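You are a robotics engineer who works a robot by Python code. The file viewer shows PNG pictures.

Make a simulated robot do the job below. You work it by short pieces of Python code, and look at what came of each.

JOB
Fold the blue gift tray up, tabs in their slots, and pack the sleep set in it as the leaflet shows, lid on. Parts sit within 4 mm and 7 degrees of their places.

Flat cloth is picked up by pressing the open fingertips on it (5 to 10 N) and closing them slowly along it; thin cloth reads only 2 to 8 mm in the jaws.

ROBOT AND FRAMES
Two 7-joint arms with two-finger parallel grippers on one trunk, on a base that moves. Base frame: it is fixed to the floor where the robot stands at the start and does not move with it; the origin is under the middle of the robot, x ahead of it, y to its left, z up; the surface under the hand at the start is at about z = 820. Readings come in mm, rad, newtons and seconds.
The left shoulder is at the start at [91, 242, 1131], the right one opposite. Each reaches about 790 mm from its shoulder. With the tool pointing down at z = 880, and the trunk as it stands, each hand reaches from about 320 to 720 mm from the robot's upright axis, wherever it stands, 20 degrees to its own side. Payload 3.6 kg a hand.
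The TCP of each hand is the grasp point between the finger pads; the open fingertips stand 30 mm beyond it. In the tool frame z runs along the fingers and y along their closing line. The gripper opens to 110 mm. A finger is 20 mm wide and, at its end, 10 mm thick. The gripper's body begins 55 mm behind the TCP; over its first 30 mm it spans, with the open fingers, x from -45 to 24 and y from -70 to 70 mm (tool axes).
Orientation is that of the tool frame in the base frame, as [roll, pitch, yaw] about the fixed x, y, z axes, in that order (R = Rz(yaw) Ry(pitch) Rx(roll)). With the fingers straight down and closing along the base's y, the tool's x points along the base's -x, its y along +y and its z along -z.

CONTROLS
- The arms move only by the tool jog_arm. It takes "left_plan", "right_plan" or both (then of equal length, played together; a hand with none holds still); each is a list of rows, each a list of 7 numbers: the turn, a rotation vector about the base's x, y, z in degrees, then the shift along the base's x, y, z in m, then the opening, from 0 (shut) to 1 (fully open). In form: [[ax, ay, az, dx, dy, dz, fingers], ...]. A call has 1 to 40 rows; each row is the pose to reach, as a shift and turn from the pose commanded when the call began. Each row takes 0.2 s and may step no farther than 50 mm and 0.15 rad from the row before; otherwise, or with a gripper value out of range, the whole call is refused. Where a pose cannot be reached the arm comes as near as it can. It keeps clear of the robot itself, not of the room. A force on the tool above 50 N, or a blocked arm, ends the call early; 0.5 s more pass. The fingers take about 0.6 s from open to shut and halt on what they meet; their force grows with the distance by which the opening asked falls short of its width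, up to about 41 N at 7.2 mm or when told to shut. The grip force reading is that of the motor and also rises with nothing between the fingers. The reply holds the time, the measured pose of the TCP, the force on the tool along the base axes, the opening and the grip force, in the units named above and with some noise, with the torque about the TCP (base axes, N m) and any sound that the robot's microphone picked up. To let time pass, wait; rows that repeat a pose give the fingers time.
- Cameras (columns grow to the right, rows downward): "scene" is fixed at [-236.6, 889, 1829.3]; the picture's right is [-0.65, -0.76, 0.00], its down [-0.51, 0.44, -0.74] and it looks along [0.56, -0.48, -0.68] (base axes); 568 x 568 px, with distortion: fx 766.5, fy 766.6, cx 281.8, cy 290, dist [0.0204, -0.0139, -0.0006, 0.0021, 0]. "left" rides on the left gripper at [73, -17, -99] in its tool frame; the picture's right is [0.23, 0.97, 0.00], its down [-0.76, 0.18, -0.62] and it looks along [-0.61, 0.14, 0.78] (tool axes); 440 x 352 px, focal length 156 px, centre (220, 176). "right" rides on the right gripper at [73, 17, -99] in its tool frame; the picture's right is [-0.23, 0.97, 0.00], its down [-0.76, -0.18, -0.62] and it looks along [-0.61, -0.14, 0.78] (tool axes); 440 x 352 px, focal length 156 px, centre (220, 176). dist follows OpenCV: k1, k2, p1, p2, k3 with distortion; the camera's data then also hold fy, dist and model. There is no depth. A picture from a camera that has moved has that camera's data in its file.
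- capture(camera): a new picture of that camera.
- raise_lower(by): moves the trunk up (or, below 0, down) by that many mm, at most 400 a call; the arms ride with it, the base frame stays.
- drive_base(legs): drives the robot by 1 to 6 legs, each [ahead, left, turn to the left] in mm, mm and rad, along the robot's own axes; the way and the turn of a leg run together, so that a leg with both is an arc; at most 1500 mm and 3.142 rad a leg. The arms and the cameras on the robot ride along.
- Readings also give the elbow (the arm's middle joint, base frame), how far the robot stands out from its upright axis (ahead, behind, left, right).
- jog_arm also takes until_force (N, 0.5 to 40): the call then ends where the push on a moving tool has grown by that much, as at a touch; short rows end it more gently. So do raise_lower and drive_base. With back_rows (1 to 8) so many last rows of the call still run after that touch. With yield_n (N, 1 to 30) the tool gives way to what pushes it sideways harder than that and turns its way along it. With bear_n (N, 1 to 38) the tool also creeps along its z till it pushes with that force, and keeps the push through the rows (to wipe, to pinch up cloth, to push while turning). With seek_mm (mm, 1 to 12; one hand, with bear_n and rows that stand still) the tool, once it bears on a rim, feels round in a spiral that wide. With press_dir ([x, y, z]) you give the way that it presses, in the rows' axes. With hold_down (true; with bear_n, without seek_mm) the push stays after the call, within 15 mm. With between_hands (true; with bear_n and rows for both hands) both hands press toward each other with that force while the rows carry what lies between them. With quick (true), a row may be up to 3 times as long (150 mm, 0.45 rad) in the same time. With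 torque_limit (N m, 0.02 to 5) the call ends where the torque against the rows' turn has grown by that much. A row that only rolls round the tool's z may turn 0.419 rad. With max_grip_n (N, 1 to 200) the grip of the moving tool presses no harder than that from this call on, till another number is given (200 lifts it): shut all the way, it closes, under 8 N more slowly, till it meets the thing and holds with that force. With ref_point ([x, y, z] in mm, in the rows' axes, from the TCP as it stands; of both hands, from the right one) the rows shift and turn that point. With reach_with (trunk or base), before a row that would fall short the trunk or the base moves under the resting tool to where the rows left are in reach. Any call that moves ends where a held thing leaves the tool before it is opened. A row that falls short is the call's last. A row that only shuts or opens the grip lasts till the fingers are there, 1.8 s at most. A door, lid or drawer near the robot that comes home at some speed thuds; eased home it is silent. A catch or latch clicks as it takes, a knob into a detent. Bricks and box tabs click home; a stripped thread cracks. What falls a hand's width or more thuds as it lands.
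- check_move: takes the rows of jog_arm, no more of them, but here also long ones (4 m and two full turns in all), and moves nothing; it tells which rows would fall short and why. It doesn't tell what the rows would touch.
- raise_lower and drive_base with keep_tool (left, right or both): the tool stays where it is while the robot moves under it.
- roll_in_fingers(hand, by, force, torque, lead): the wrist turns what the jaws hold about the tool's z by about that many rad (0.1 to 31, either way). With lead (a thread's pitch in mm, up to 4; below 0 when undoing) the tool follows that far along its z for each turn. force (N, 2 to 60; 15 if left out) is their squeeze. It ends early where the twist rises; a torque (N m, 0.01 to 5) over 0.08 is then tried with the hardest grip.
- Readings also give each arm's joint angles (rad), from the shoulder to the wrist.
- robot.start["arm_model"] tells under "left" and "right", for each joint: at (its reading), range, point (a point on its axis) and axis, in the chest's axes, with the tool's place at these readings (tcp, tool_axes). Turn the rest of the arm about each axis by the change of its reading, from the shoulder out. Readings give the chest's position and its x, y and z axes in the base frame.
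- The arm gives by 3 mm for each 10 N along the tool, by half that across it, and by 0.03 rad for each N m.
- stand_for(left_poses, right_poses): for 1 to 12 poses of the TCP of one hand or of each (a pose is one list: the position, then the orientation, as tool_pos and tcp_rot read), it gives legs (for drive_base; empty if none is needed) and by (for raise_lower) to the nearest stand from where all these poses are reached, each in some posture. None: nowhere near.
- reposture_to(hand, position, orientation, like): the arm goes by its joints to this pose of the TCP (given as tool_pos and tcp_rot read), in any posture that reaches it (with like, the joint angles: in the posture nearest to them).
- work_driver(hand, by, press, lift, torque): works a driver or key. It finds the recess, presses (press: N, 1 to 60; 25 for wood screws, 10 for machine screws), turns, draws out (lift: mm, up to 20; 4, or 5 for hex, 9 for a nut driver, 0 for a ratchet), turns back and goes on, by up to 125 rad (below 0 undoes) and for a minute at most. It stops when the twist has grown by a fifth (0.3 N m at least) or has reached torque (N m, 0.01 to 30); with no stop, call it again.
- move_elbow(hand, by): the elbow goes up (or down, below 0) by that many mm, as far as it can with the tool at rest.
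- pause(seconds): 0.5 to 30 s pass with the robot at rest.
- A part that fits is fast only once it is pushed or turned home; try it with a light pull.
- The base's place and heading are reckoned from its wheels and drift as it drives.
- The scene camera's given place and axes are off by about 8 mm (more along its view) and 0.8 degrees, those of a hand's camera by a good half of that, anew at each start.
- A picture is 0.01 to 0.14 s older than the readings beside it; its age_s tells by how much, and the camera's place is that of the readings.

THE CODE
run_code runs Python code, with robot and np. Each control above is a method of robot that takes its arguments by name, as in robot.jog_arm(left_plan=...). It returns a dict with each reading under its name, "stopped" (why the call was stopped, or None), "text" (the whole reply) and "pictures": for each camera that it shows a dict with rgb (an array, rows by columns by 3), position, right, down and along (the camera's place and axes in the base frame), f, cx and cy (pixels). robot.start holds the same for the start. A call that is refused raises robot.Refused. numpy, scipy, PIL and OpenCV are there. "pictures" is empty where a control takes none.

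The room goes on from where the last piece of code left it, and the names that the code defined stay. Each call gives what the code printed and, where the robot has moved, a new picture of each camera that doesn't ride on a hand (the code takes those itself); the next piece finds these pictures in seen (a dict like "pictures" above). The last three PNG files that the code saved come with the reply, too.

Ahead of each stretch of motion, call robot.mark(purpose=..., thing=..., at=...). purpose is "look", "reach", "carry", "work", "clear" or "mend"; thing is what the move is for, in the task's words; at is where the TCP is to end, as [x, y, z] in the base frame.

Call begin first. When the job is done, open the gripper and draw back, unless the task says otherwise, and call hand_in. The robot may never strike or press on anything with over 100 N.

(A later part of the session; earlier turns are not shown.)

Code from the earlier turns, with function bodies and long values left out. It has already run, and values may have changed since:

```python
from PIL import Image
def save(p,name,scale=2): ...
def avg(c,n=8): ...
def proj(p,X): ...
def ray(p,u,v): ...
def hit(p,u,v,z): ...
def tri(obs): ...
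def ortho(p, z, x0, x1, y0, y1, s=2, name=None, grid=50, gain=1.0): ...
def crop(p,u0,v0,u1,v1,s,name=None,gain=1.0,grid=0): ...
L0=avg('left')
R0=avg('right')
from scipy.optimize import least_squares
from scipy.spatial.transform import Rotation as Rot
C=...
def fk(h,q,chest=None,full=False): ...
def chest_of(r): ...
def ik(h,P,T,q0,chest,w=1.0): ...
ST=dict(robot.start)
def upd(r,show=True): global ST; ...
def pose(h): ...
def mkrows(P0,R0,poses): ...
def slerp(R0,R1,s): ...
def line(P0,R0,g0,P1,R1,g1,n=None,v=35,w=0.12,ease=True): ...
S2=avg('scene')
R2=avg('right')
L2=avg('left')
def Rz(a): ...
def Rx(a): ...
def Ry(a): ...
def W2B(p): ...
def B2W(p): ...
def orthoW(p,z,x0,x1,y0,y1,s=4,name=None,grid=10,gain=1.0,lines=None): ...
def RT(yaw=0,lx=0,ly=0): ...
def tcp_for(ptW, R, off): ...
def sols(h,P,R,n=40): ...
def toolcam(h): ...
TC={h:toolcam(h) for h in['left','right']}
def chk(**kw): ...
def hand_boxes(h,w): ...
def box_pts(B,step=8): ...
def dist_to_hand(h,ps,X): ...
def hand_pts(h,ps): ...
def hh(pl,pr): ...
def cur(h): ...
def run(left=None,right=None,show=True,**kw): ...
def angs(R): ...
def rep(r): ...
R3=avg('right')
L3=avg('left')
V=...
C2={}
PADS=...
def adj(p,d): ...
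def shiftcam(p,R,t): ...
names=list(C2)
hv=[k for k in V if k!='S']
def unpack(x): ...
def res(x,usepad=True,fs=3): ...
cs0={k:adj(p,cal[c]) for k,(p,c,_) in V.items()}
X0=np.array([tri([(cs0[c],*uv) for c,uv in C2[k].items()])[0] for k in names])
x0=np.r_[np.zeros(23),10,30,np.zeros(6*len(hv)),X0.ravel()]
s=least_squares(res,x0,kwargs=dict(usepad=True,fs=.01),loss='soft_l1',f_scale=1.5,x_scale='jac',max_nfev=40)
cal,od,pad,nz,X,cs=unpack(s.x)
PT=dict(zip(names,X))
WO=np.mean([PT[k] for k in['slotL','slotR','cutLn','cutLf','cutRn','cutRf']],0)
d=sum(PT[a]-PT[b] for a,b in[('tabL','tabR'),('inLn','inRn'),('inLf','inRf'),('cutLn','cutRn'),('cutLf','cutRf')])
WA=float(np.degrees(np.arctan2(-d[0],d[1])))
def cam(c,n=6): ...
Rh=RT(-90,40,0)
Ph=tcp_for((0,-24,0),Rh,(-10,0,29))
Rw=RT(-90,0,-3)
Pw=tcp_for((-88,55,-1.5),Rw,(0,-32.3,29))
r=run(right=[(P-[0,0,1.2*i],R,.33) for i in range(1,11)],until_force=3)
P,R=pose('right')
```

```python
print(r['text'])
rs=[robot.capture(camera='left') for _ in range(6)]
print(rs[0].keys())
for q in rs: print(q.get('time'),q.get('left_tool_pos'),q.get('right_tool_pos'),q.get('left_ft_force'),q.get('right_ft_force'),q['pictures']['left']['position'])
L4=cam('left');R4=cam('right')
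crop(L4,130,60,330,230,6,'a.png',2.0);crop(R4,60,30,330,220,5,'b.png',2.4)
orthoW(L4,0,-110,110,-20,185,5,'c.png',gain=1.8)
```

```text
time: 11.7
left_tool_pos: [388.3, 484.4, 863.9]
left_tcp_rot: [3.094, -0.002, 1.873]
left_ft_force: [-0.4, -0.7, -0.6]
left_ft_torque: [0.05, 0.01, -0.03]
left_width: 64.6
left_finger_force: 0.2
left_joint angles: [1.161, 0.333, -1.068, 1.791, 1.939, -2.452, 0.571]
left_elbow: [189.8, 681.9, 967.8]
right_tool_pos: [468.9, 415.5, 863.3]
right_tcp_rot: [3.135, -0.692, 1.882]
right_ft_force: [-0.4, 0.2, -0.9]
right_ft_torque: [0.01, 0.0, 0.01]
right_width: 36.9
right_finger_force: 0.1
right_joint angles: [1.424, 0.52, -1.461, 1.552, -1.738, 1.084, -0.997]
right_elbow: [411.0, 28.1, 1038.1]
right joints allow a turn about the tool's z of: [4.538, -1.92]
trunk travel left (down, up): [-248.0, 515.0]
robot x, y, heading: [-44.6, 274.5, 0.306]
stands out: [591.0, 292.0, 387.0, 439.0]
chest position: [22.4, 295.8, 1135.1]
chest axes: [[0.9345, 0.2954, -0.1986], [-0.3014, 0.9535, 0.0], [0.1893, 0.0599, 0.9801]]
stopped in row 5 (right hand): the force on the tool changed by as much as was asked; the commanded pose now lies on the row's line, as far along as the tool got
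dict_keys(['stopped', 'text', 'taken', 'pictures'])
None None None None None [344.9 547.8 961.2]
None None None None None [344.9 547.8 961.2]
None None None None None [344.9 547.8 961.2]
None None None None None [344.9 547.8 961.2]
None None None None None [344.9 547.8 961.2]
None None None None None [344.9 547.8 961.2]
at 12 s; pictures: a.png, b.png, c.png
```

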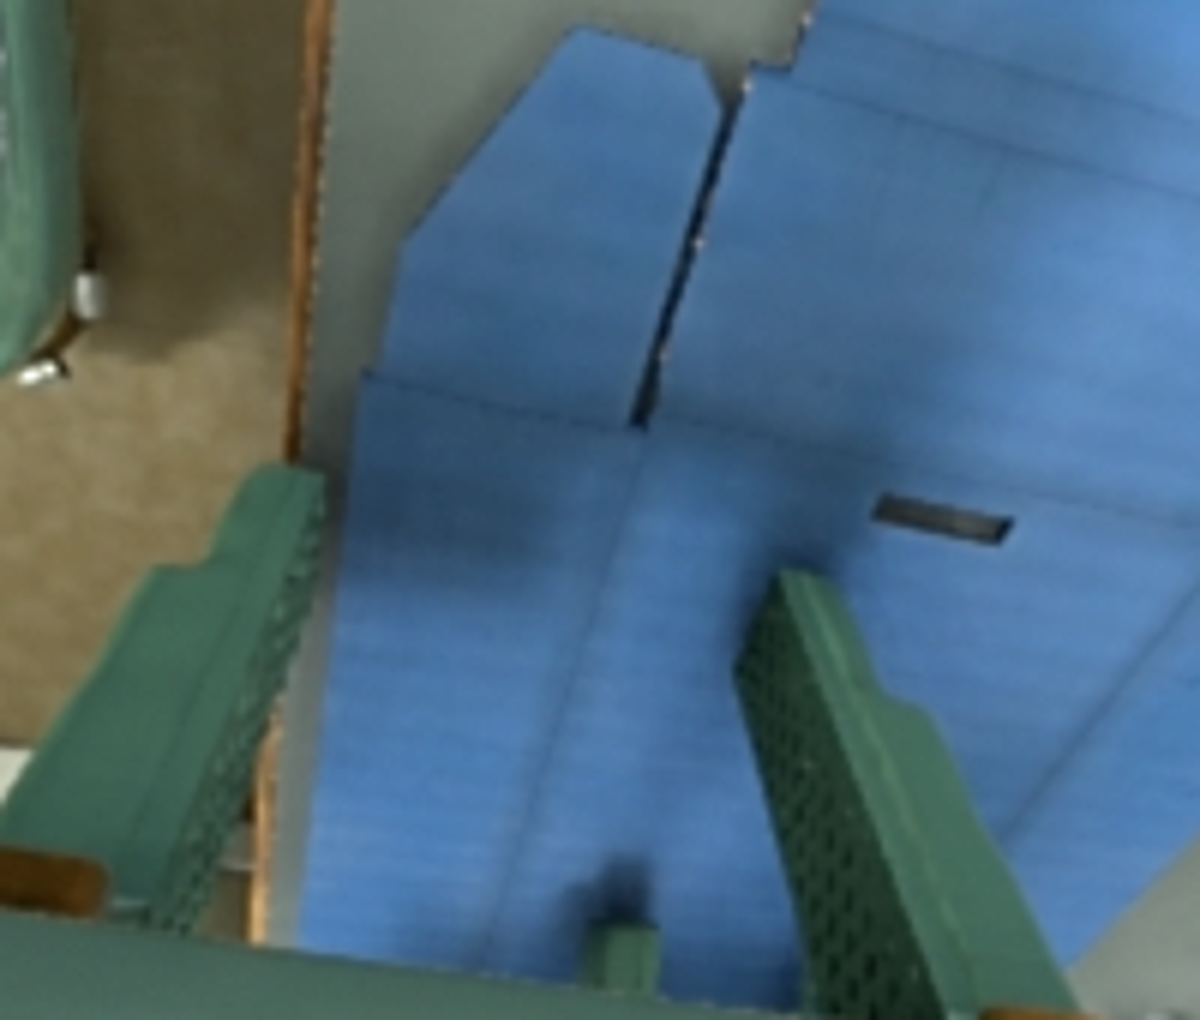

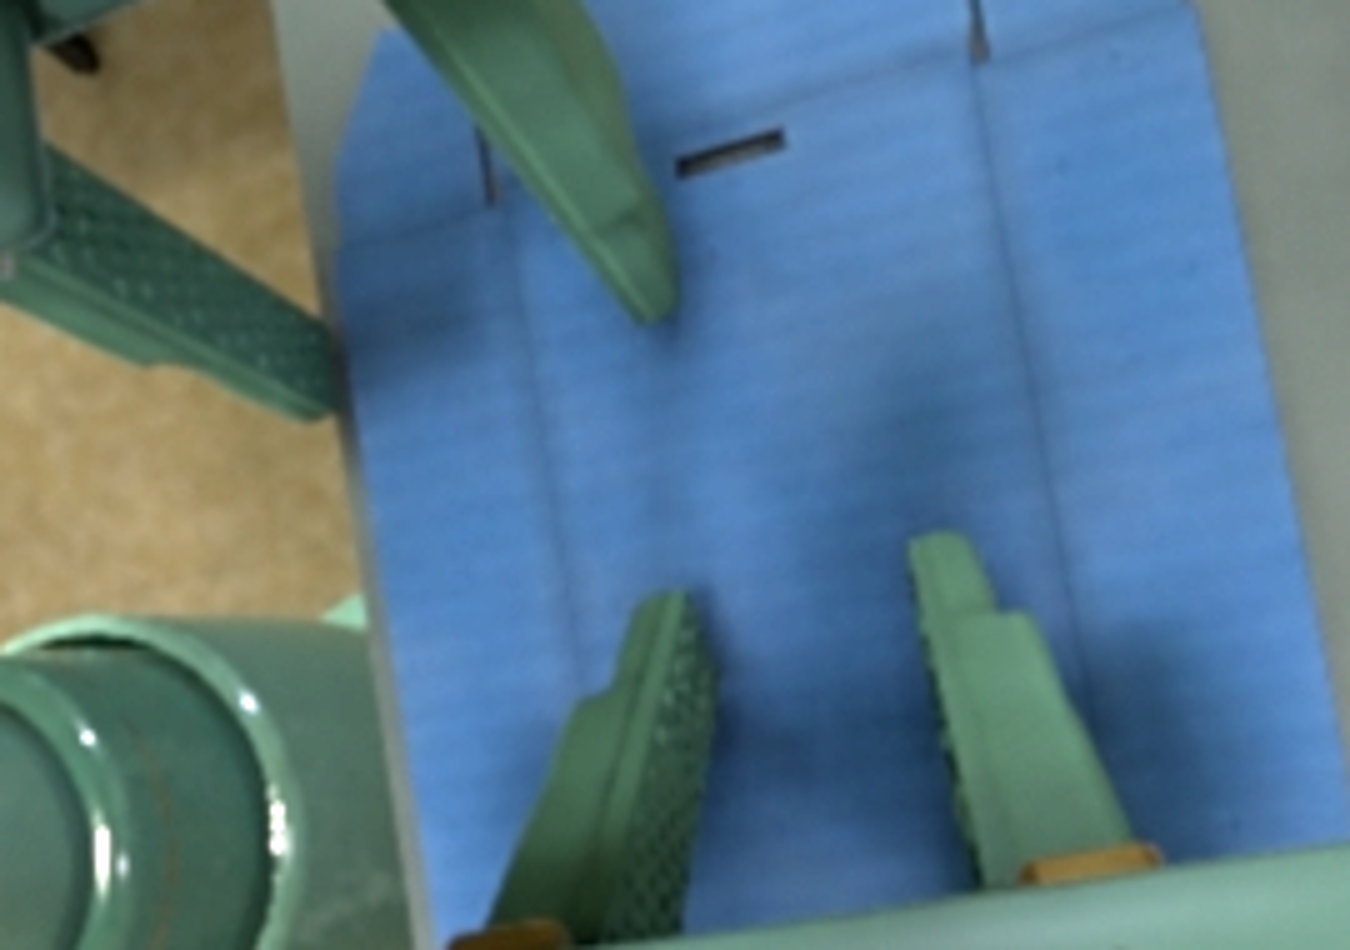

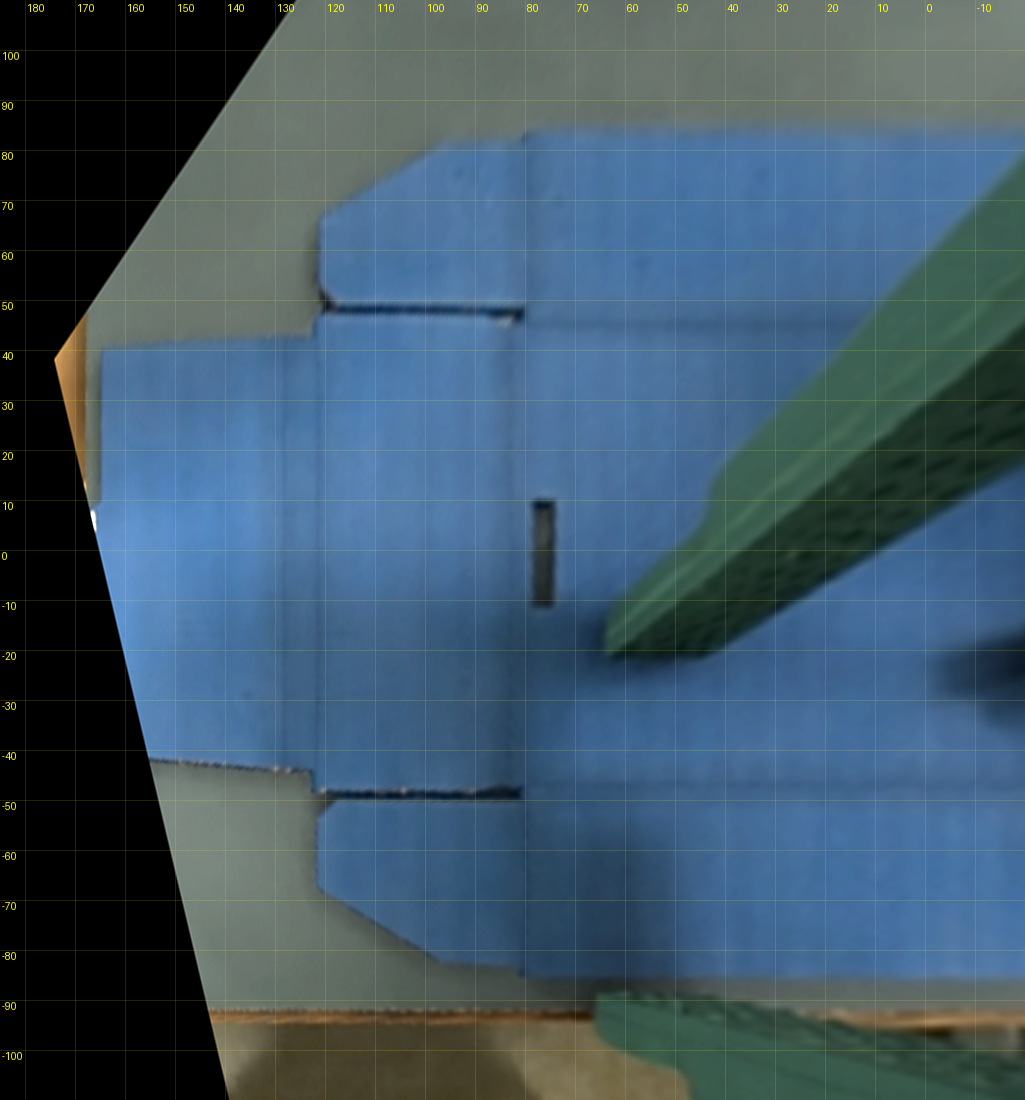

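```python
robot.mark(purpose='work',thing='blue gift tray',at=[float(v) for v in pose('right')[0]])
r=run(right=[cur('right')]*5,bear_n=15,press_dir=[0,0,-1],hold_down=True)
print(r['text'][-500:])
```

```text
t 12.8 stopped: None {'left_mean force': [0.04, 0.09, 0.23], 'right_mean force': [0.14, -0.63, 12.66], 'right_still pressing with': 15}
  left tipW [-54.7, 56.3, 1.9] ang [-90.0, -0.0, -2.8] F_W [-0.4, -0.4, 0.2] w 64.6 0.1 q [1.16, 0.33, -1.07, 1.79, 1.94, -2.45, 0.57]
  right tipW [0.5, -15.0, 5.5] ang [-89.7, 40.3, -0.2] F_W [-0.9, 0.4, 16.6] w 36.9 0.2 q [1.42, 0.52, -1.45, 1.55, -1.73, 1.08, -1.01]
t_torque: [0.11, 0.25, -0.06]
right_width: 36.9
right_finger_force: 0.2
right_joint angles: [1.415, 0.522, -1.454, 1.546, -1.73, 1.077, -1.007]
right_elbow: [410.2, 27.8, 1037.1]
right joints allow a turn about the tool's z of: [4.538, -1.92]
trunk travel left (down, up): [-248.0, 515.0]
robot x, y, heading: [-44.6, 274.5, 0.306]
stands out: [590.0, 292.0, 387.0, 440.0]
chest position: [22.6, 294.2, 1135.0]
chest axes: [[0.9347, 0.2955, -0.1974], [-0.3014, 0.9535, 0.0], [0.1883, 0.0595, 0.9803]]
at 13 s; pictures: scene
```

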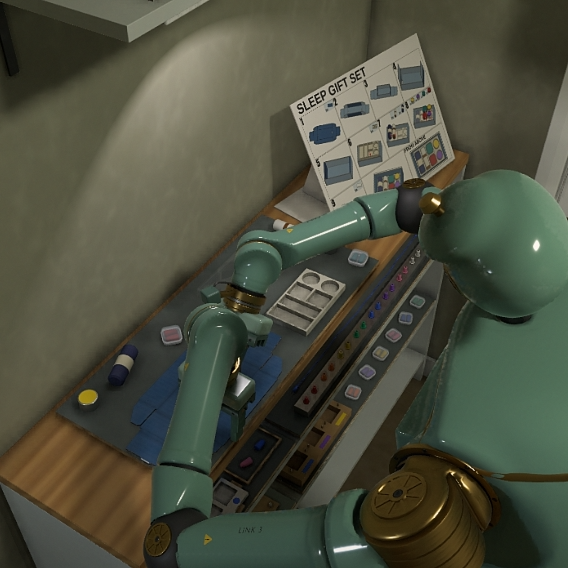

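```python
def dW(x=0,y=0,z=0): return Rz(WA)@np.array([x,y,z],float)
def ptW(h,off): P,R=pose(h);return B2W(P+R@np.asarray(off,float))
def rep(r):
    print('t',r.get('time'),'stopped:',(r.get('stopped') or '')[:90],{k:v for k,v in r.items() if k not in robot.start and k!='pictures' and 'allow a turn' not in k and not k.startswith('stopped')})
    for h in['left','right']:
        P,R=pose(h)
        print(' ',h,'tipW',B2W(P+R@[0,0,30]).round(1).tolist(),'ang',angs(R),'F_W',(np.array(ST[h+'_ft_force'])@Rz(WA)).round(1).tolist(),'w',ST[h+'_width'],ST[h+'_finger_force'],'q',np.round(ST[h+'_joint angles'],2).tolist())
robot.mark(purpose='reach',thing='near long wall of the tray',at=[float(v) for v in pose('left')[0]+dW(3,0,-2)])
r=run(left=[cur('left')]*3,bear_n=2)
print('pad edge',ptW('left',(0,-32.3,30)))
P,R=pose('left')
r=run(left=[(P+dW(0.8*i,0,0.2),R,.58) for i in range(1,8)],until_force=6)
print('pad edge',ptW('left',(0,-32.3,30)))
L4=cam('left');R4=cam('right')
crop(L4,130,60,330,230,6,'a.png',2.0);crop(R4,60,30,330,220,5,'b.png',2.4)
```

```text
t 13.9 stopped:  {'left_mean force': [0.08, -0.09, 0.07], 'right_mean force': [-0.06, 0.52, 15.06], 'right_still pressing with': 15}
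  left tipW [-54.9, 57.5, -0.3] ang [-90.0, -0.0, -2.8] F_W [0.7, -0.4, -0.8] w 64.6 0.1 q [1.15, 0.33, -1.06, 1.79, 1.93, -2.45, 0.56]
  right tipW [0.5, -15.0, 5.5] ang [-89.7, 40.3, -0.2] F_W [-0.0, 0.3, 14.7] w 36.9 0.2 q [1.42, 0.52, -1.45, 1.55, -1.73, 1.08, -1.01]
pad edge [-87.15688605  57.53635607  -1.94005208]
t 15.5 stopped:  {'right_still pressing with': 15}
  left tipW [-51.9, 55.5, 0.7] ang [-90.0, -0.1, -2.6] F_W [-4.6, 1.1, 0.5] w 64.9 2.6 q [1.16, 0.32, -1.06, 1.77, 1.93, -2.45, 0.55]
  right tipW [0.5, -15.0, 5.6] ang [-89.8, 40.3, -0.4] F_W [2.0, 0.5, 14.0] w 36.9 0.0 q [1.42, 0.52, -1.45, 1.55, -1.73, 1.08, -1.01]
pad edge [-84.14484568  55.44611095  -0.8166917 ]
at 16 s; pictures: scene, a.png, b.png
```

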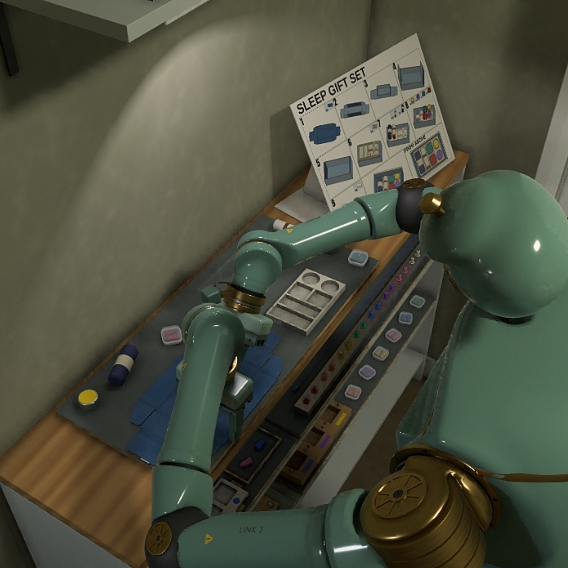

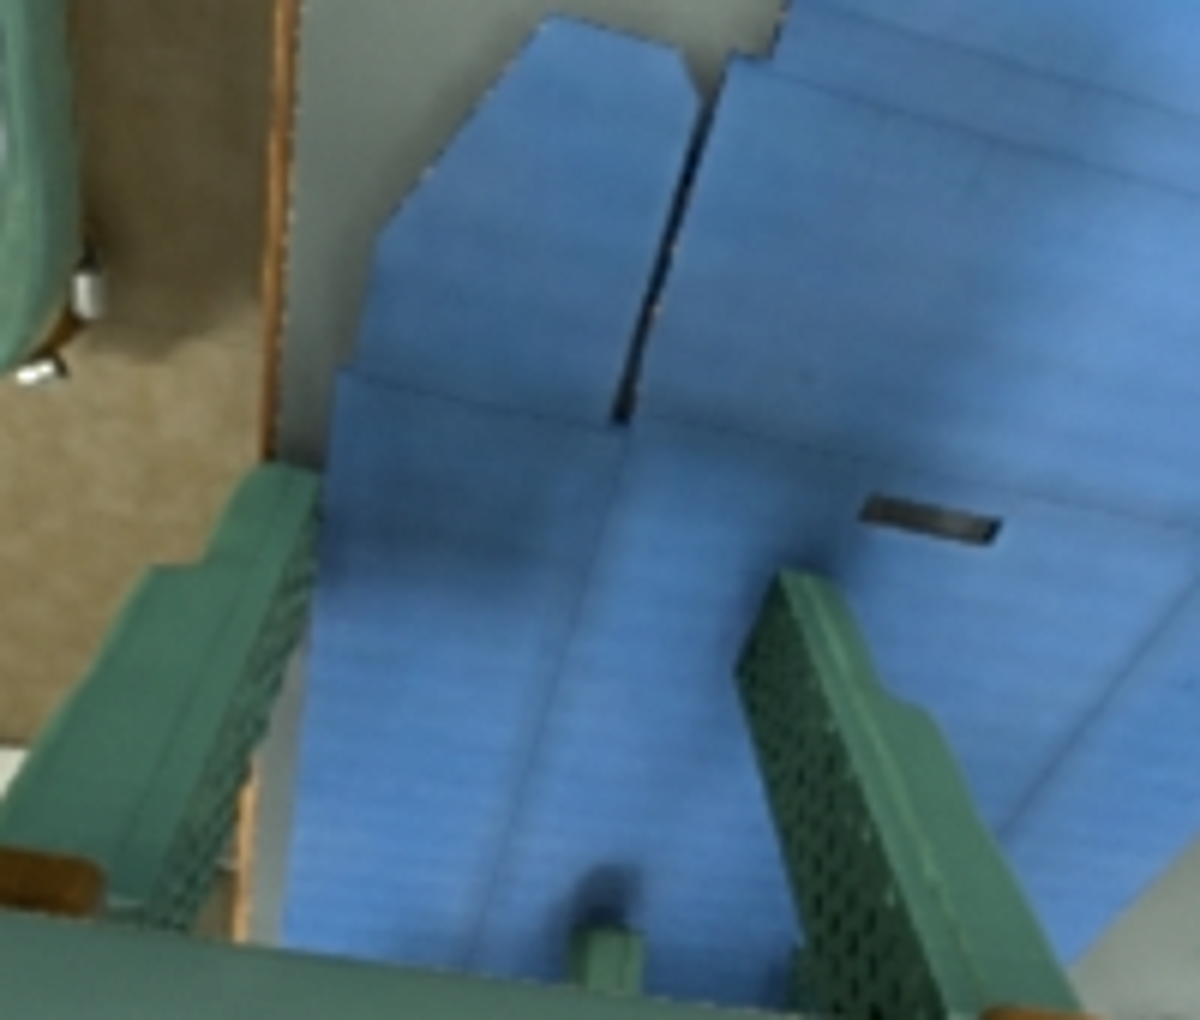

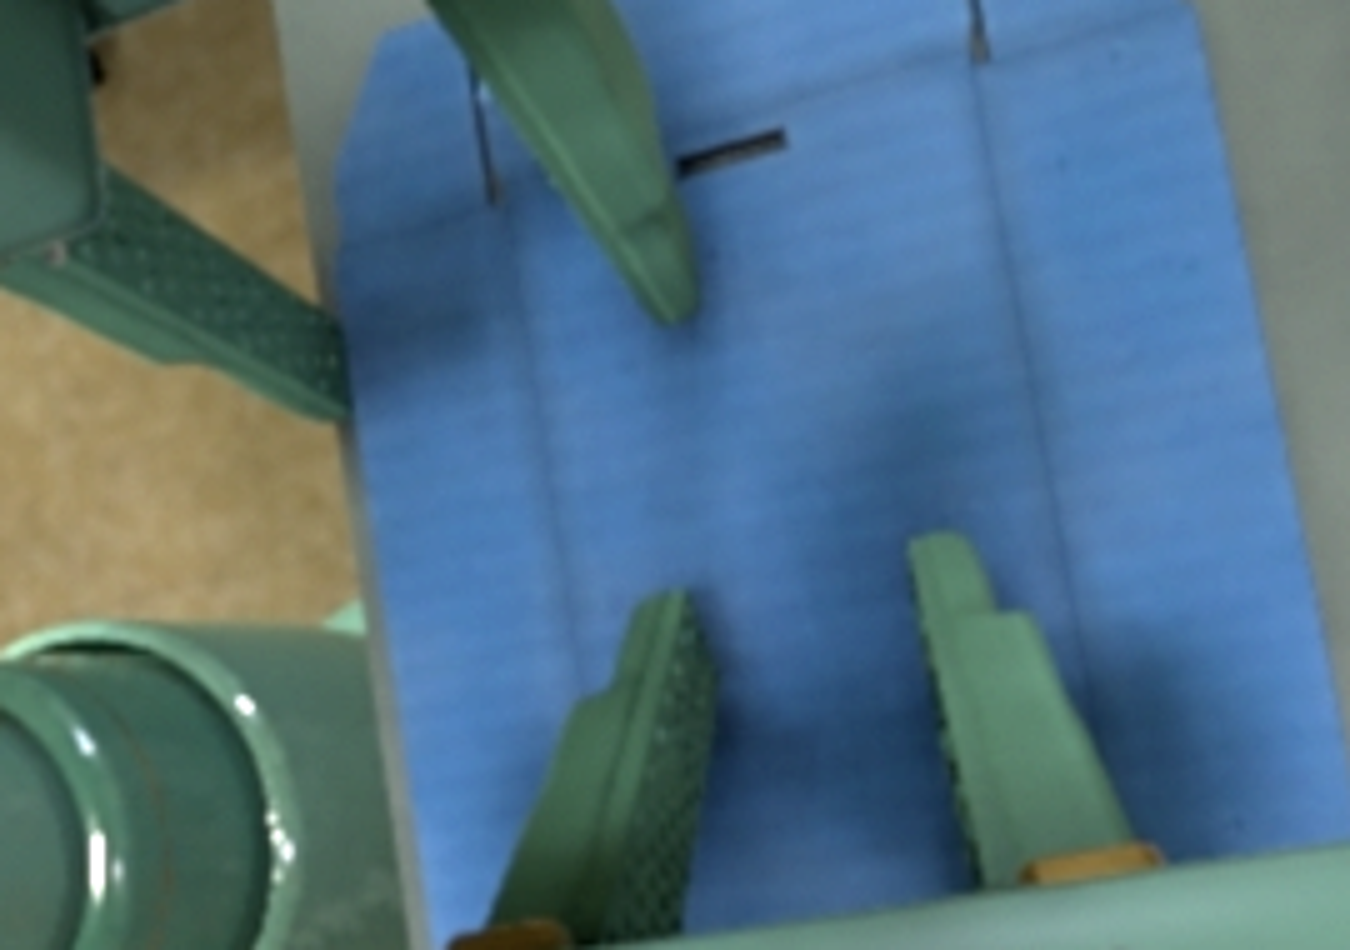

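```python
P,R=pose('left');Lw=39
ths=np.radians([3,7,12,17,22,26,30])
ps=[(P+dW(Lw*(1-np.cos(t))+0.3*min(1,i/2),0,Lw*np.sin(t)),R,.58) for i,t in enumerate(ths)]
robot.mark(purpose='work',thing='near long wall of the tray',at=[float(v) for v in ps[-1][0]])
r=run(left=ps)
print('pad edge',ptW('left',(0,-32.3,30)))
L4=cam('left');R4=cam('right')
crop(L4,130,60,330,230,6,'a.png',2.0);crop(R4,60,30,330,220,5,'b.png',2.4)
```

```text
t 17.8 stopped:  {'right_still pressing with': 15}
  left tipW [-44.6, 56.5, 21.7] ang [-90.1, 0.1, -2.7] F_W [-0.0, -0.1, -0.4] w 64.2 0.0 q [1.23, 0.33, -1.08, 1.76, 1.99, -2.45, 0.57]
  right tipW [0.6, -15.0, 5.6] ang [-89.8, 40.3, -0.3] F_W [0.8, -1.4, 15.2] w 36.9 0.0 q [1.42, 0.52, -1.46, 1.55, -1.73, 1.08, -1.0]
pad edge [-76.85765001  56.59319773  20.12162025]
at 18 s; pictures: scene, a.png, b.png
```

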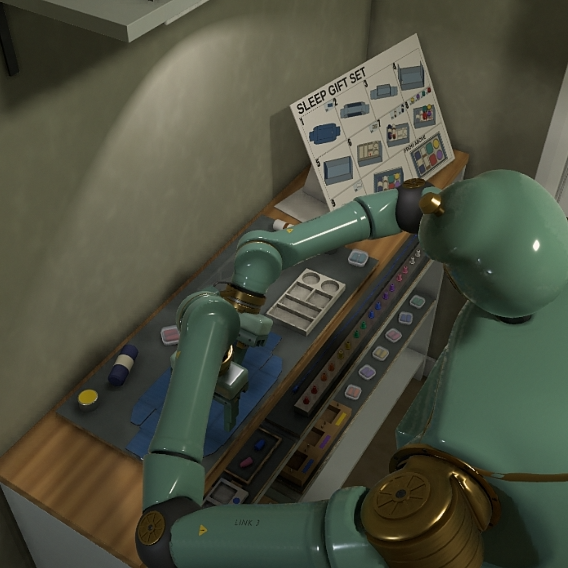

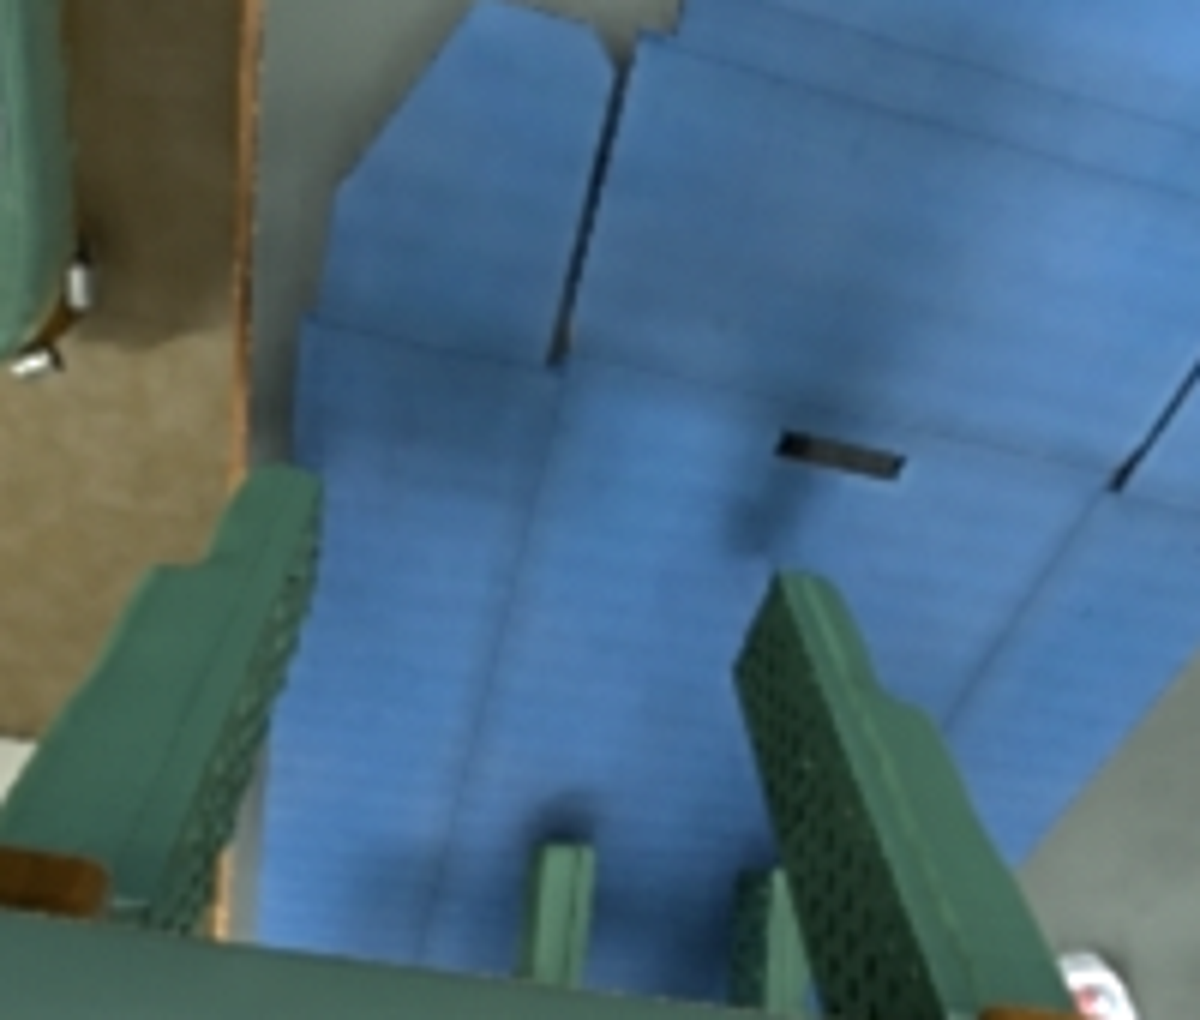

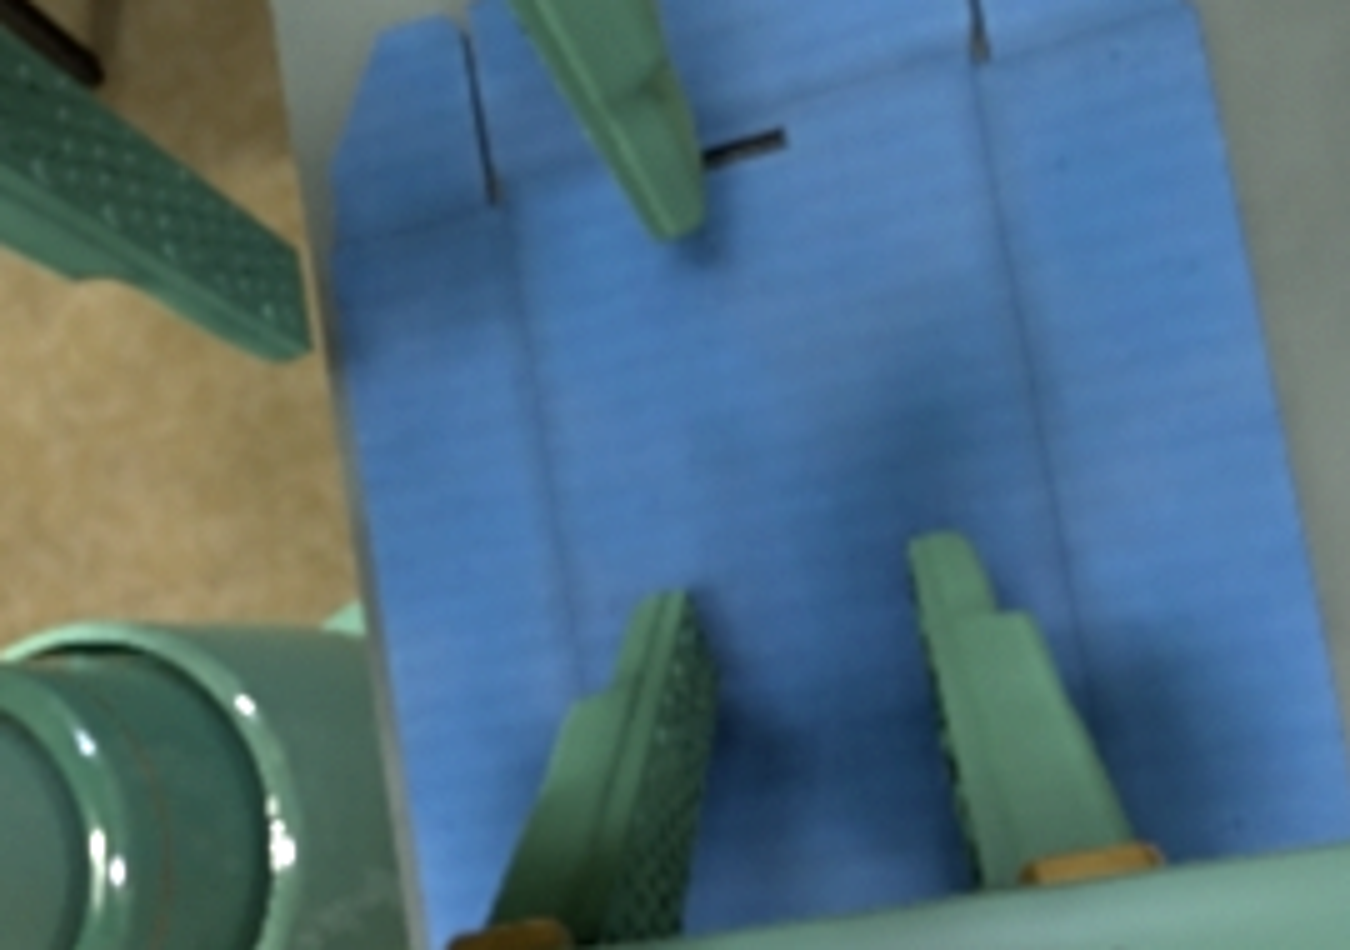

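```python
crop(R4,110,25,170,110,12,'a.png',2.4,grid=10)
crop(L4,165,50,245,150,10,'b.png',2.0,grid=10)
for z in(0,1,2,3):
    X=W2B(np.array([[-85.2,80.3,z],[-67,122.2,z*.55],[-48.3,81,0]]))
    print(z,proj(R4,X).round(1).tolist(),proj(L4,X).round(1).tolist())
```

```text
0 [[124.9, 81.4], [134.7, 37.8], [157.7, 70.9]] [[179.6, 111.2], [209.7, 56.6], [222.0, 119.3]]
1 [[124.2, 80.8], [134.4, 37.3], [157.7, 70.9]] [[179.4, 111.6], [209.7, 56.6], [222.0, 119.3]]
2 [[123.4, 80.2], [134.0, 36.8], [157.7, 70.9]] [[179.2, 112.0], [209.7, 56.7], [222.0, 119.3]]
3 [[122.7, 79.5], [133.6, 36.4], [157.7, 70.9]] [[179.0, 112.4], [209.7, 56.7], [222.0, 119.3]]
at 18 s; pictures: a.png, b.png
```

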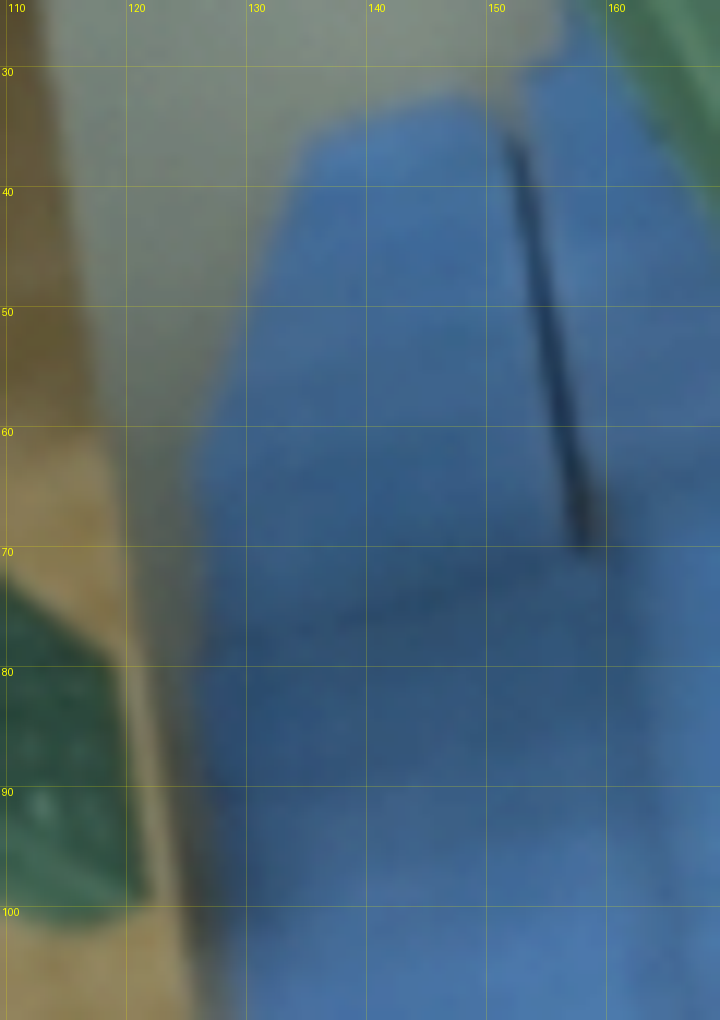

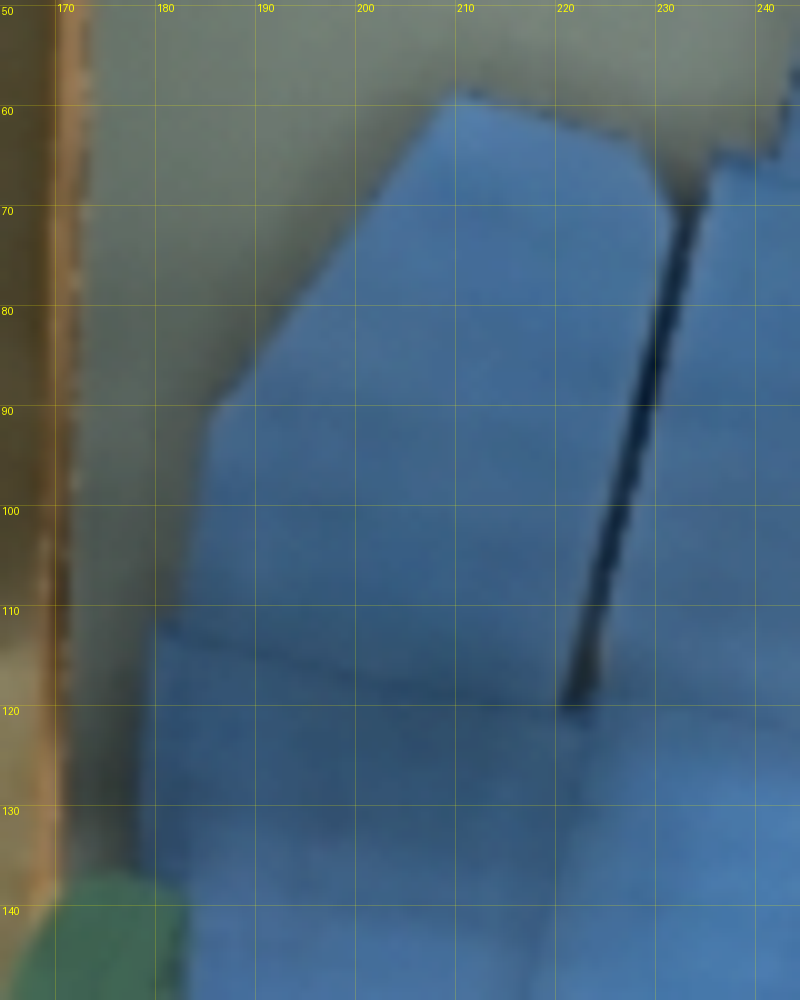

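```python
Rw=RT(-90,0,-2.3)
Pw=tcp_for((-87.5,55,0.5),Rw,(0,-32.2,30))
robot.mark(purpose='mend',thing='near long wall of the tray',at=[float(v) for v in Pw])
r=run(left=[(Pw+dW(2,0,15),Rw,.58),(Pw+dW(-.5,0,7),Rw,.58),(Pw+dW(0,0,2),Rw,.58)],show=False)
print('pad edge',ptW('left',(0,-32.2,30)))
r=run(left=[cur('left')]*6,bear_n=3)
print('pad edge',ptW('left',(0,-32.2,30)),'other',ptW('left',(0,32.2,30)),ST['left_ft_torque'])
R4=cam('right');L4=cam('left')
crop(L4,130,60,330,230,6,'a.png',2.0);crop(R4,60,30,330,220,5,'b.png',2.4)
```

```text
pad edge [-89.35150162  56.74199903  -1.62653959]
t 20.1 stopped:  {'left_mean force': [-0.22, 0.01, 2.35], 'right_mean force': [1.09, -0.4, 14.73], 'right_still pressing with': 15}
  left tipW [-54.6, 54.2, -1.2] ang [-90.1, -0.2, -2.3] F_W [0.9, 0.6, 2.3] w 64.1 0.1 q [1.15, 0.33, -1.06, 1.78, 1.93, -2.44, 0.56]
  right tipW [0.6, -14.9, 5.6] ang [-89.8, 40.3, -0.3] F_W [1.7, -0.4, 14.3] w 36.9 0.4 q [1.42, 0.52, -1.45, 1.55, -1.73, 1.08, -1.0]
pad edge [-86.77289196  54.25822205  -2.45762049] other [-22.42601139  54.16384461   0.15581678] [0.01, -0.02, 0.0]
at 20 s; pictures: scene, a.png, b.png
```

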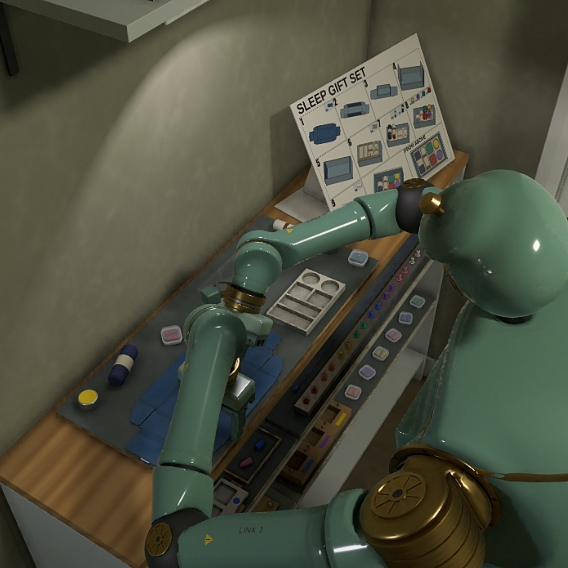

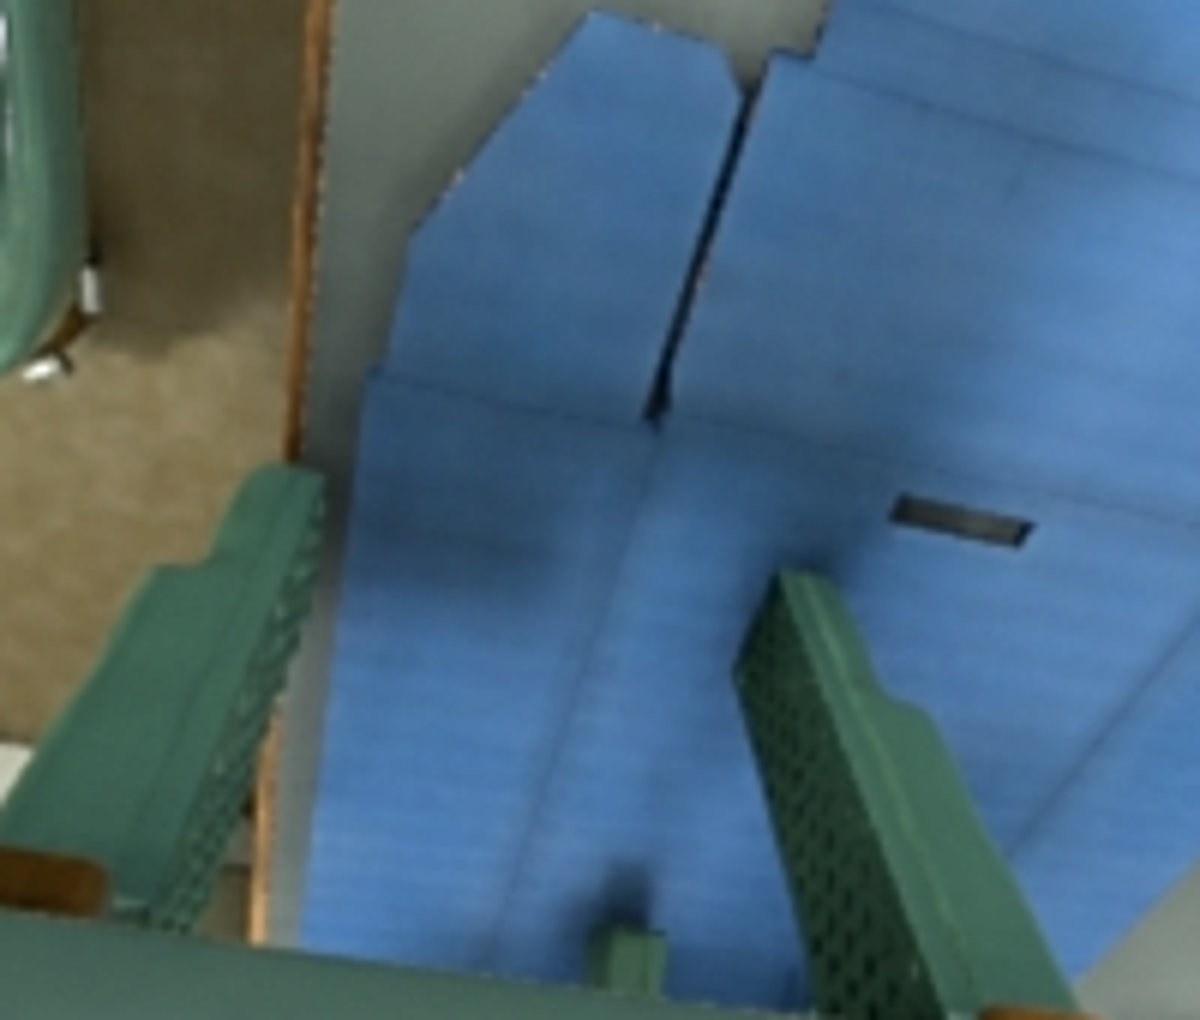

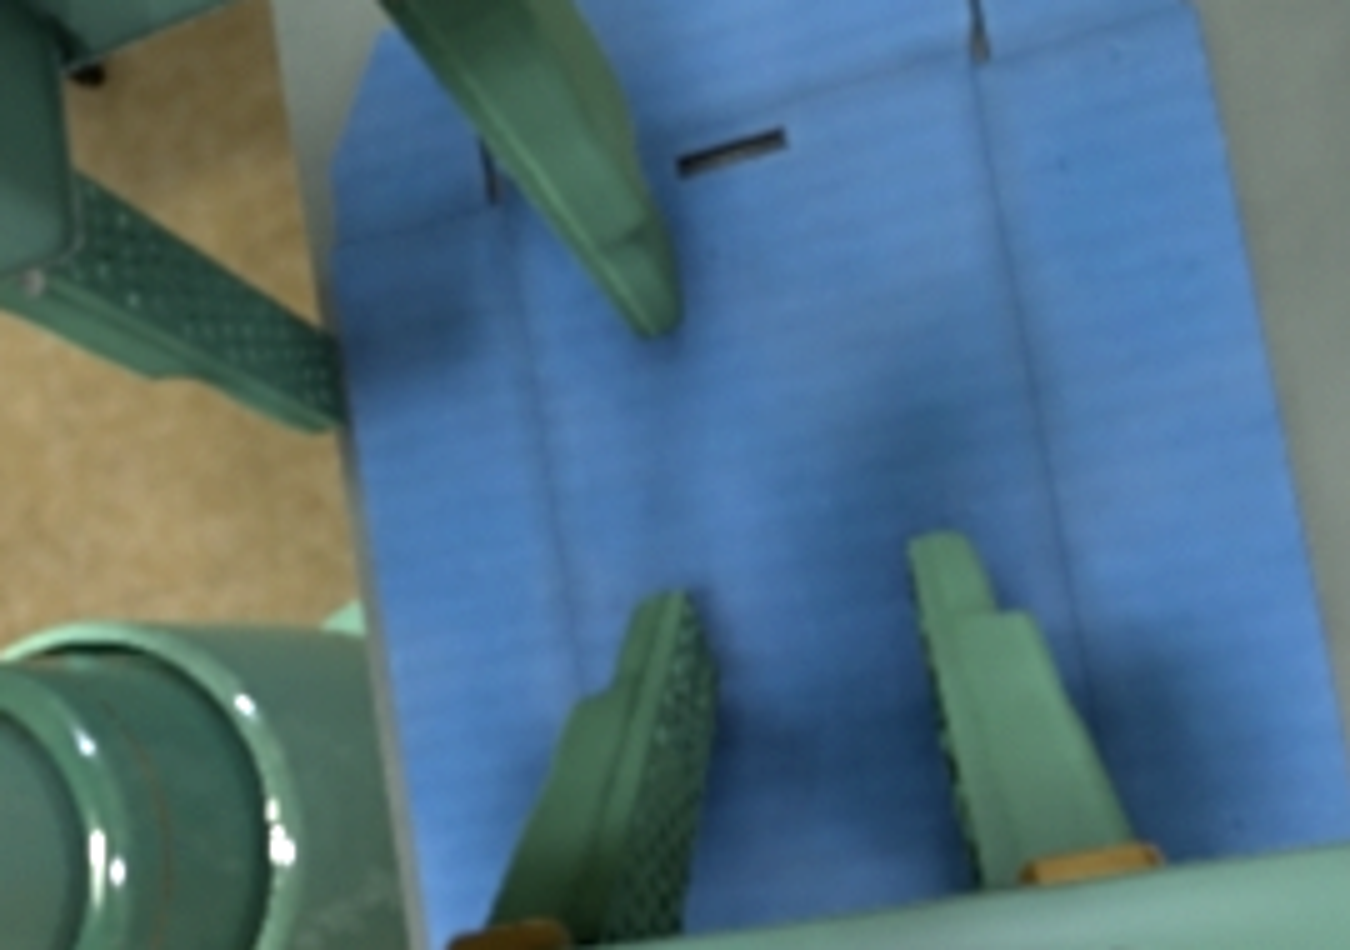

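```python
P,R=pose('left')
robot.mark(purpose='work',thing='near long wall of the tray',at=[float(v) for v in P+dW(6,0,5)])
r=run(left=[(P+dW(x,0,0),R,.58) for x in(1.5,3,4.5,5.7,6.3)],bear_n=2)
print('pad edge',ptW('left',(0,-32.2,30)),ST['left_ft_torque'])
L5=cam('left');R5=cam('right')
P,R=pose('left')
r=run(left=[(P+dW(x,0,z),R,.58) for x,z in((.1,1.5),(.2,3.5),(.45,5.5))])
print('pad edge',ptW('left',(0,-32.2,30)),ST['left_ft_torque'])
R4=cam('right');L4=cam('left')
def side(*ims,name='a.png'):
    H=max(i.height for i in ims);I=Image.new('RGB',(sum(i.width for i in ims),H));x=0
    for i in ims:I.paste(i,(x,0));x+=i.width
    I.save(name)
side(crop(L5,160,60,260,190,7,None,2.0),crop(L4,160,60,260,190,7,None,2.0),name='a.png')
side(crop(R5,90,25,190,140,7,None,2.4),crop(R4,90,25,190,140,7,None,2.4),name='b.png')
```

```text
t 21.3 stopped:  {'right_still pressing with': 15}
  left tipW [-50.9, 55.9, 0.0] ang [-90.0, -0.2, -2.2] F_W [-7.6, 4.3, 3.9] w 64.7 1.5 q [1.16, 0.32, -1.06, 1.76, 1.92, -2.44, 0.54]
  right tipW [0.7, -15.0, 5.6] ang [-89.8, 40.2, -0.4] F_W [2.6, -1.8, 12.9] w 36.9 0.1 q [1.42, 0.52, -1.46, 1.55, -1.74, 1.08, -1.0]
pad edge [-83.10246093  55.88039234  -1.16461219] [0.07, 0.13, -0.05]
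t 22.4 stopped:  {'right_still pressing with': 15}
  left tipW [-50.7, 55.1, 3.0] ang [-90.1, -0.1, -2.2] F_W [-3.8, 0.9, -3.0] w 64.7 2.1 q [1.18, 0.33, -1.06, 1.76, 1.94, -2.44, 0.55]
  right tipW [1.2, -15.1, 5.6] ang [-90.2, 40.2, -0.7] F_W [2.0, -0.5, 14.4] w 36.8 0.0 q [1.42, 0.52, -1.46, 1.55, -1.74, 1.08, -1.0]
pad edge [-82.83394793  55.12538242   1.83530984] [0.03, 0.07, -0.05]
at 22 s; pictures: scene, a.png, b.png
```

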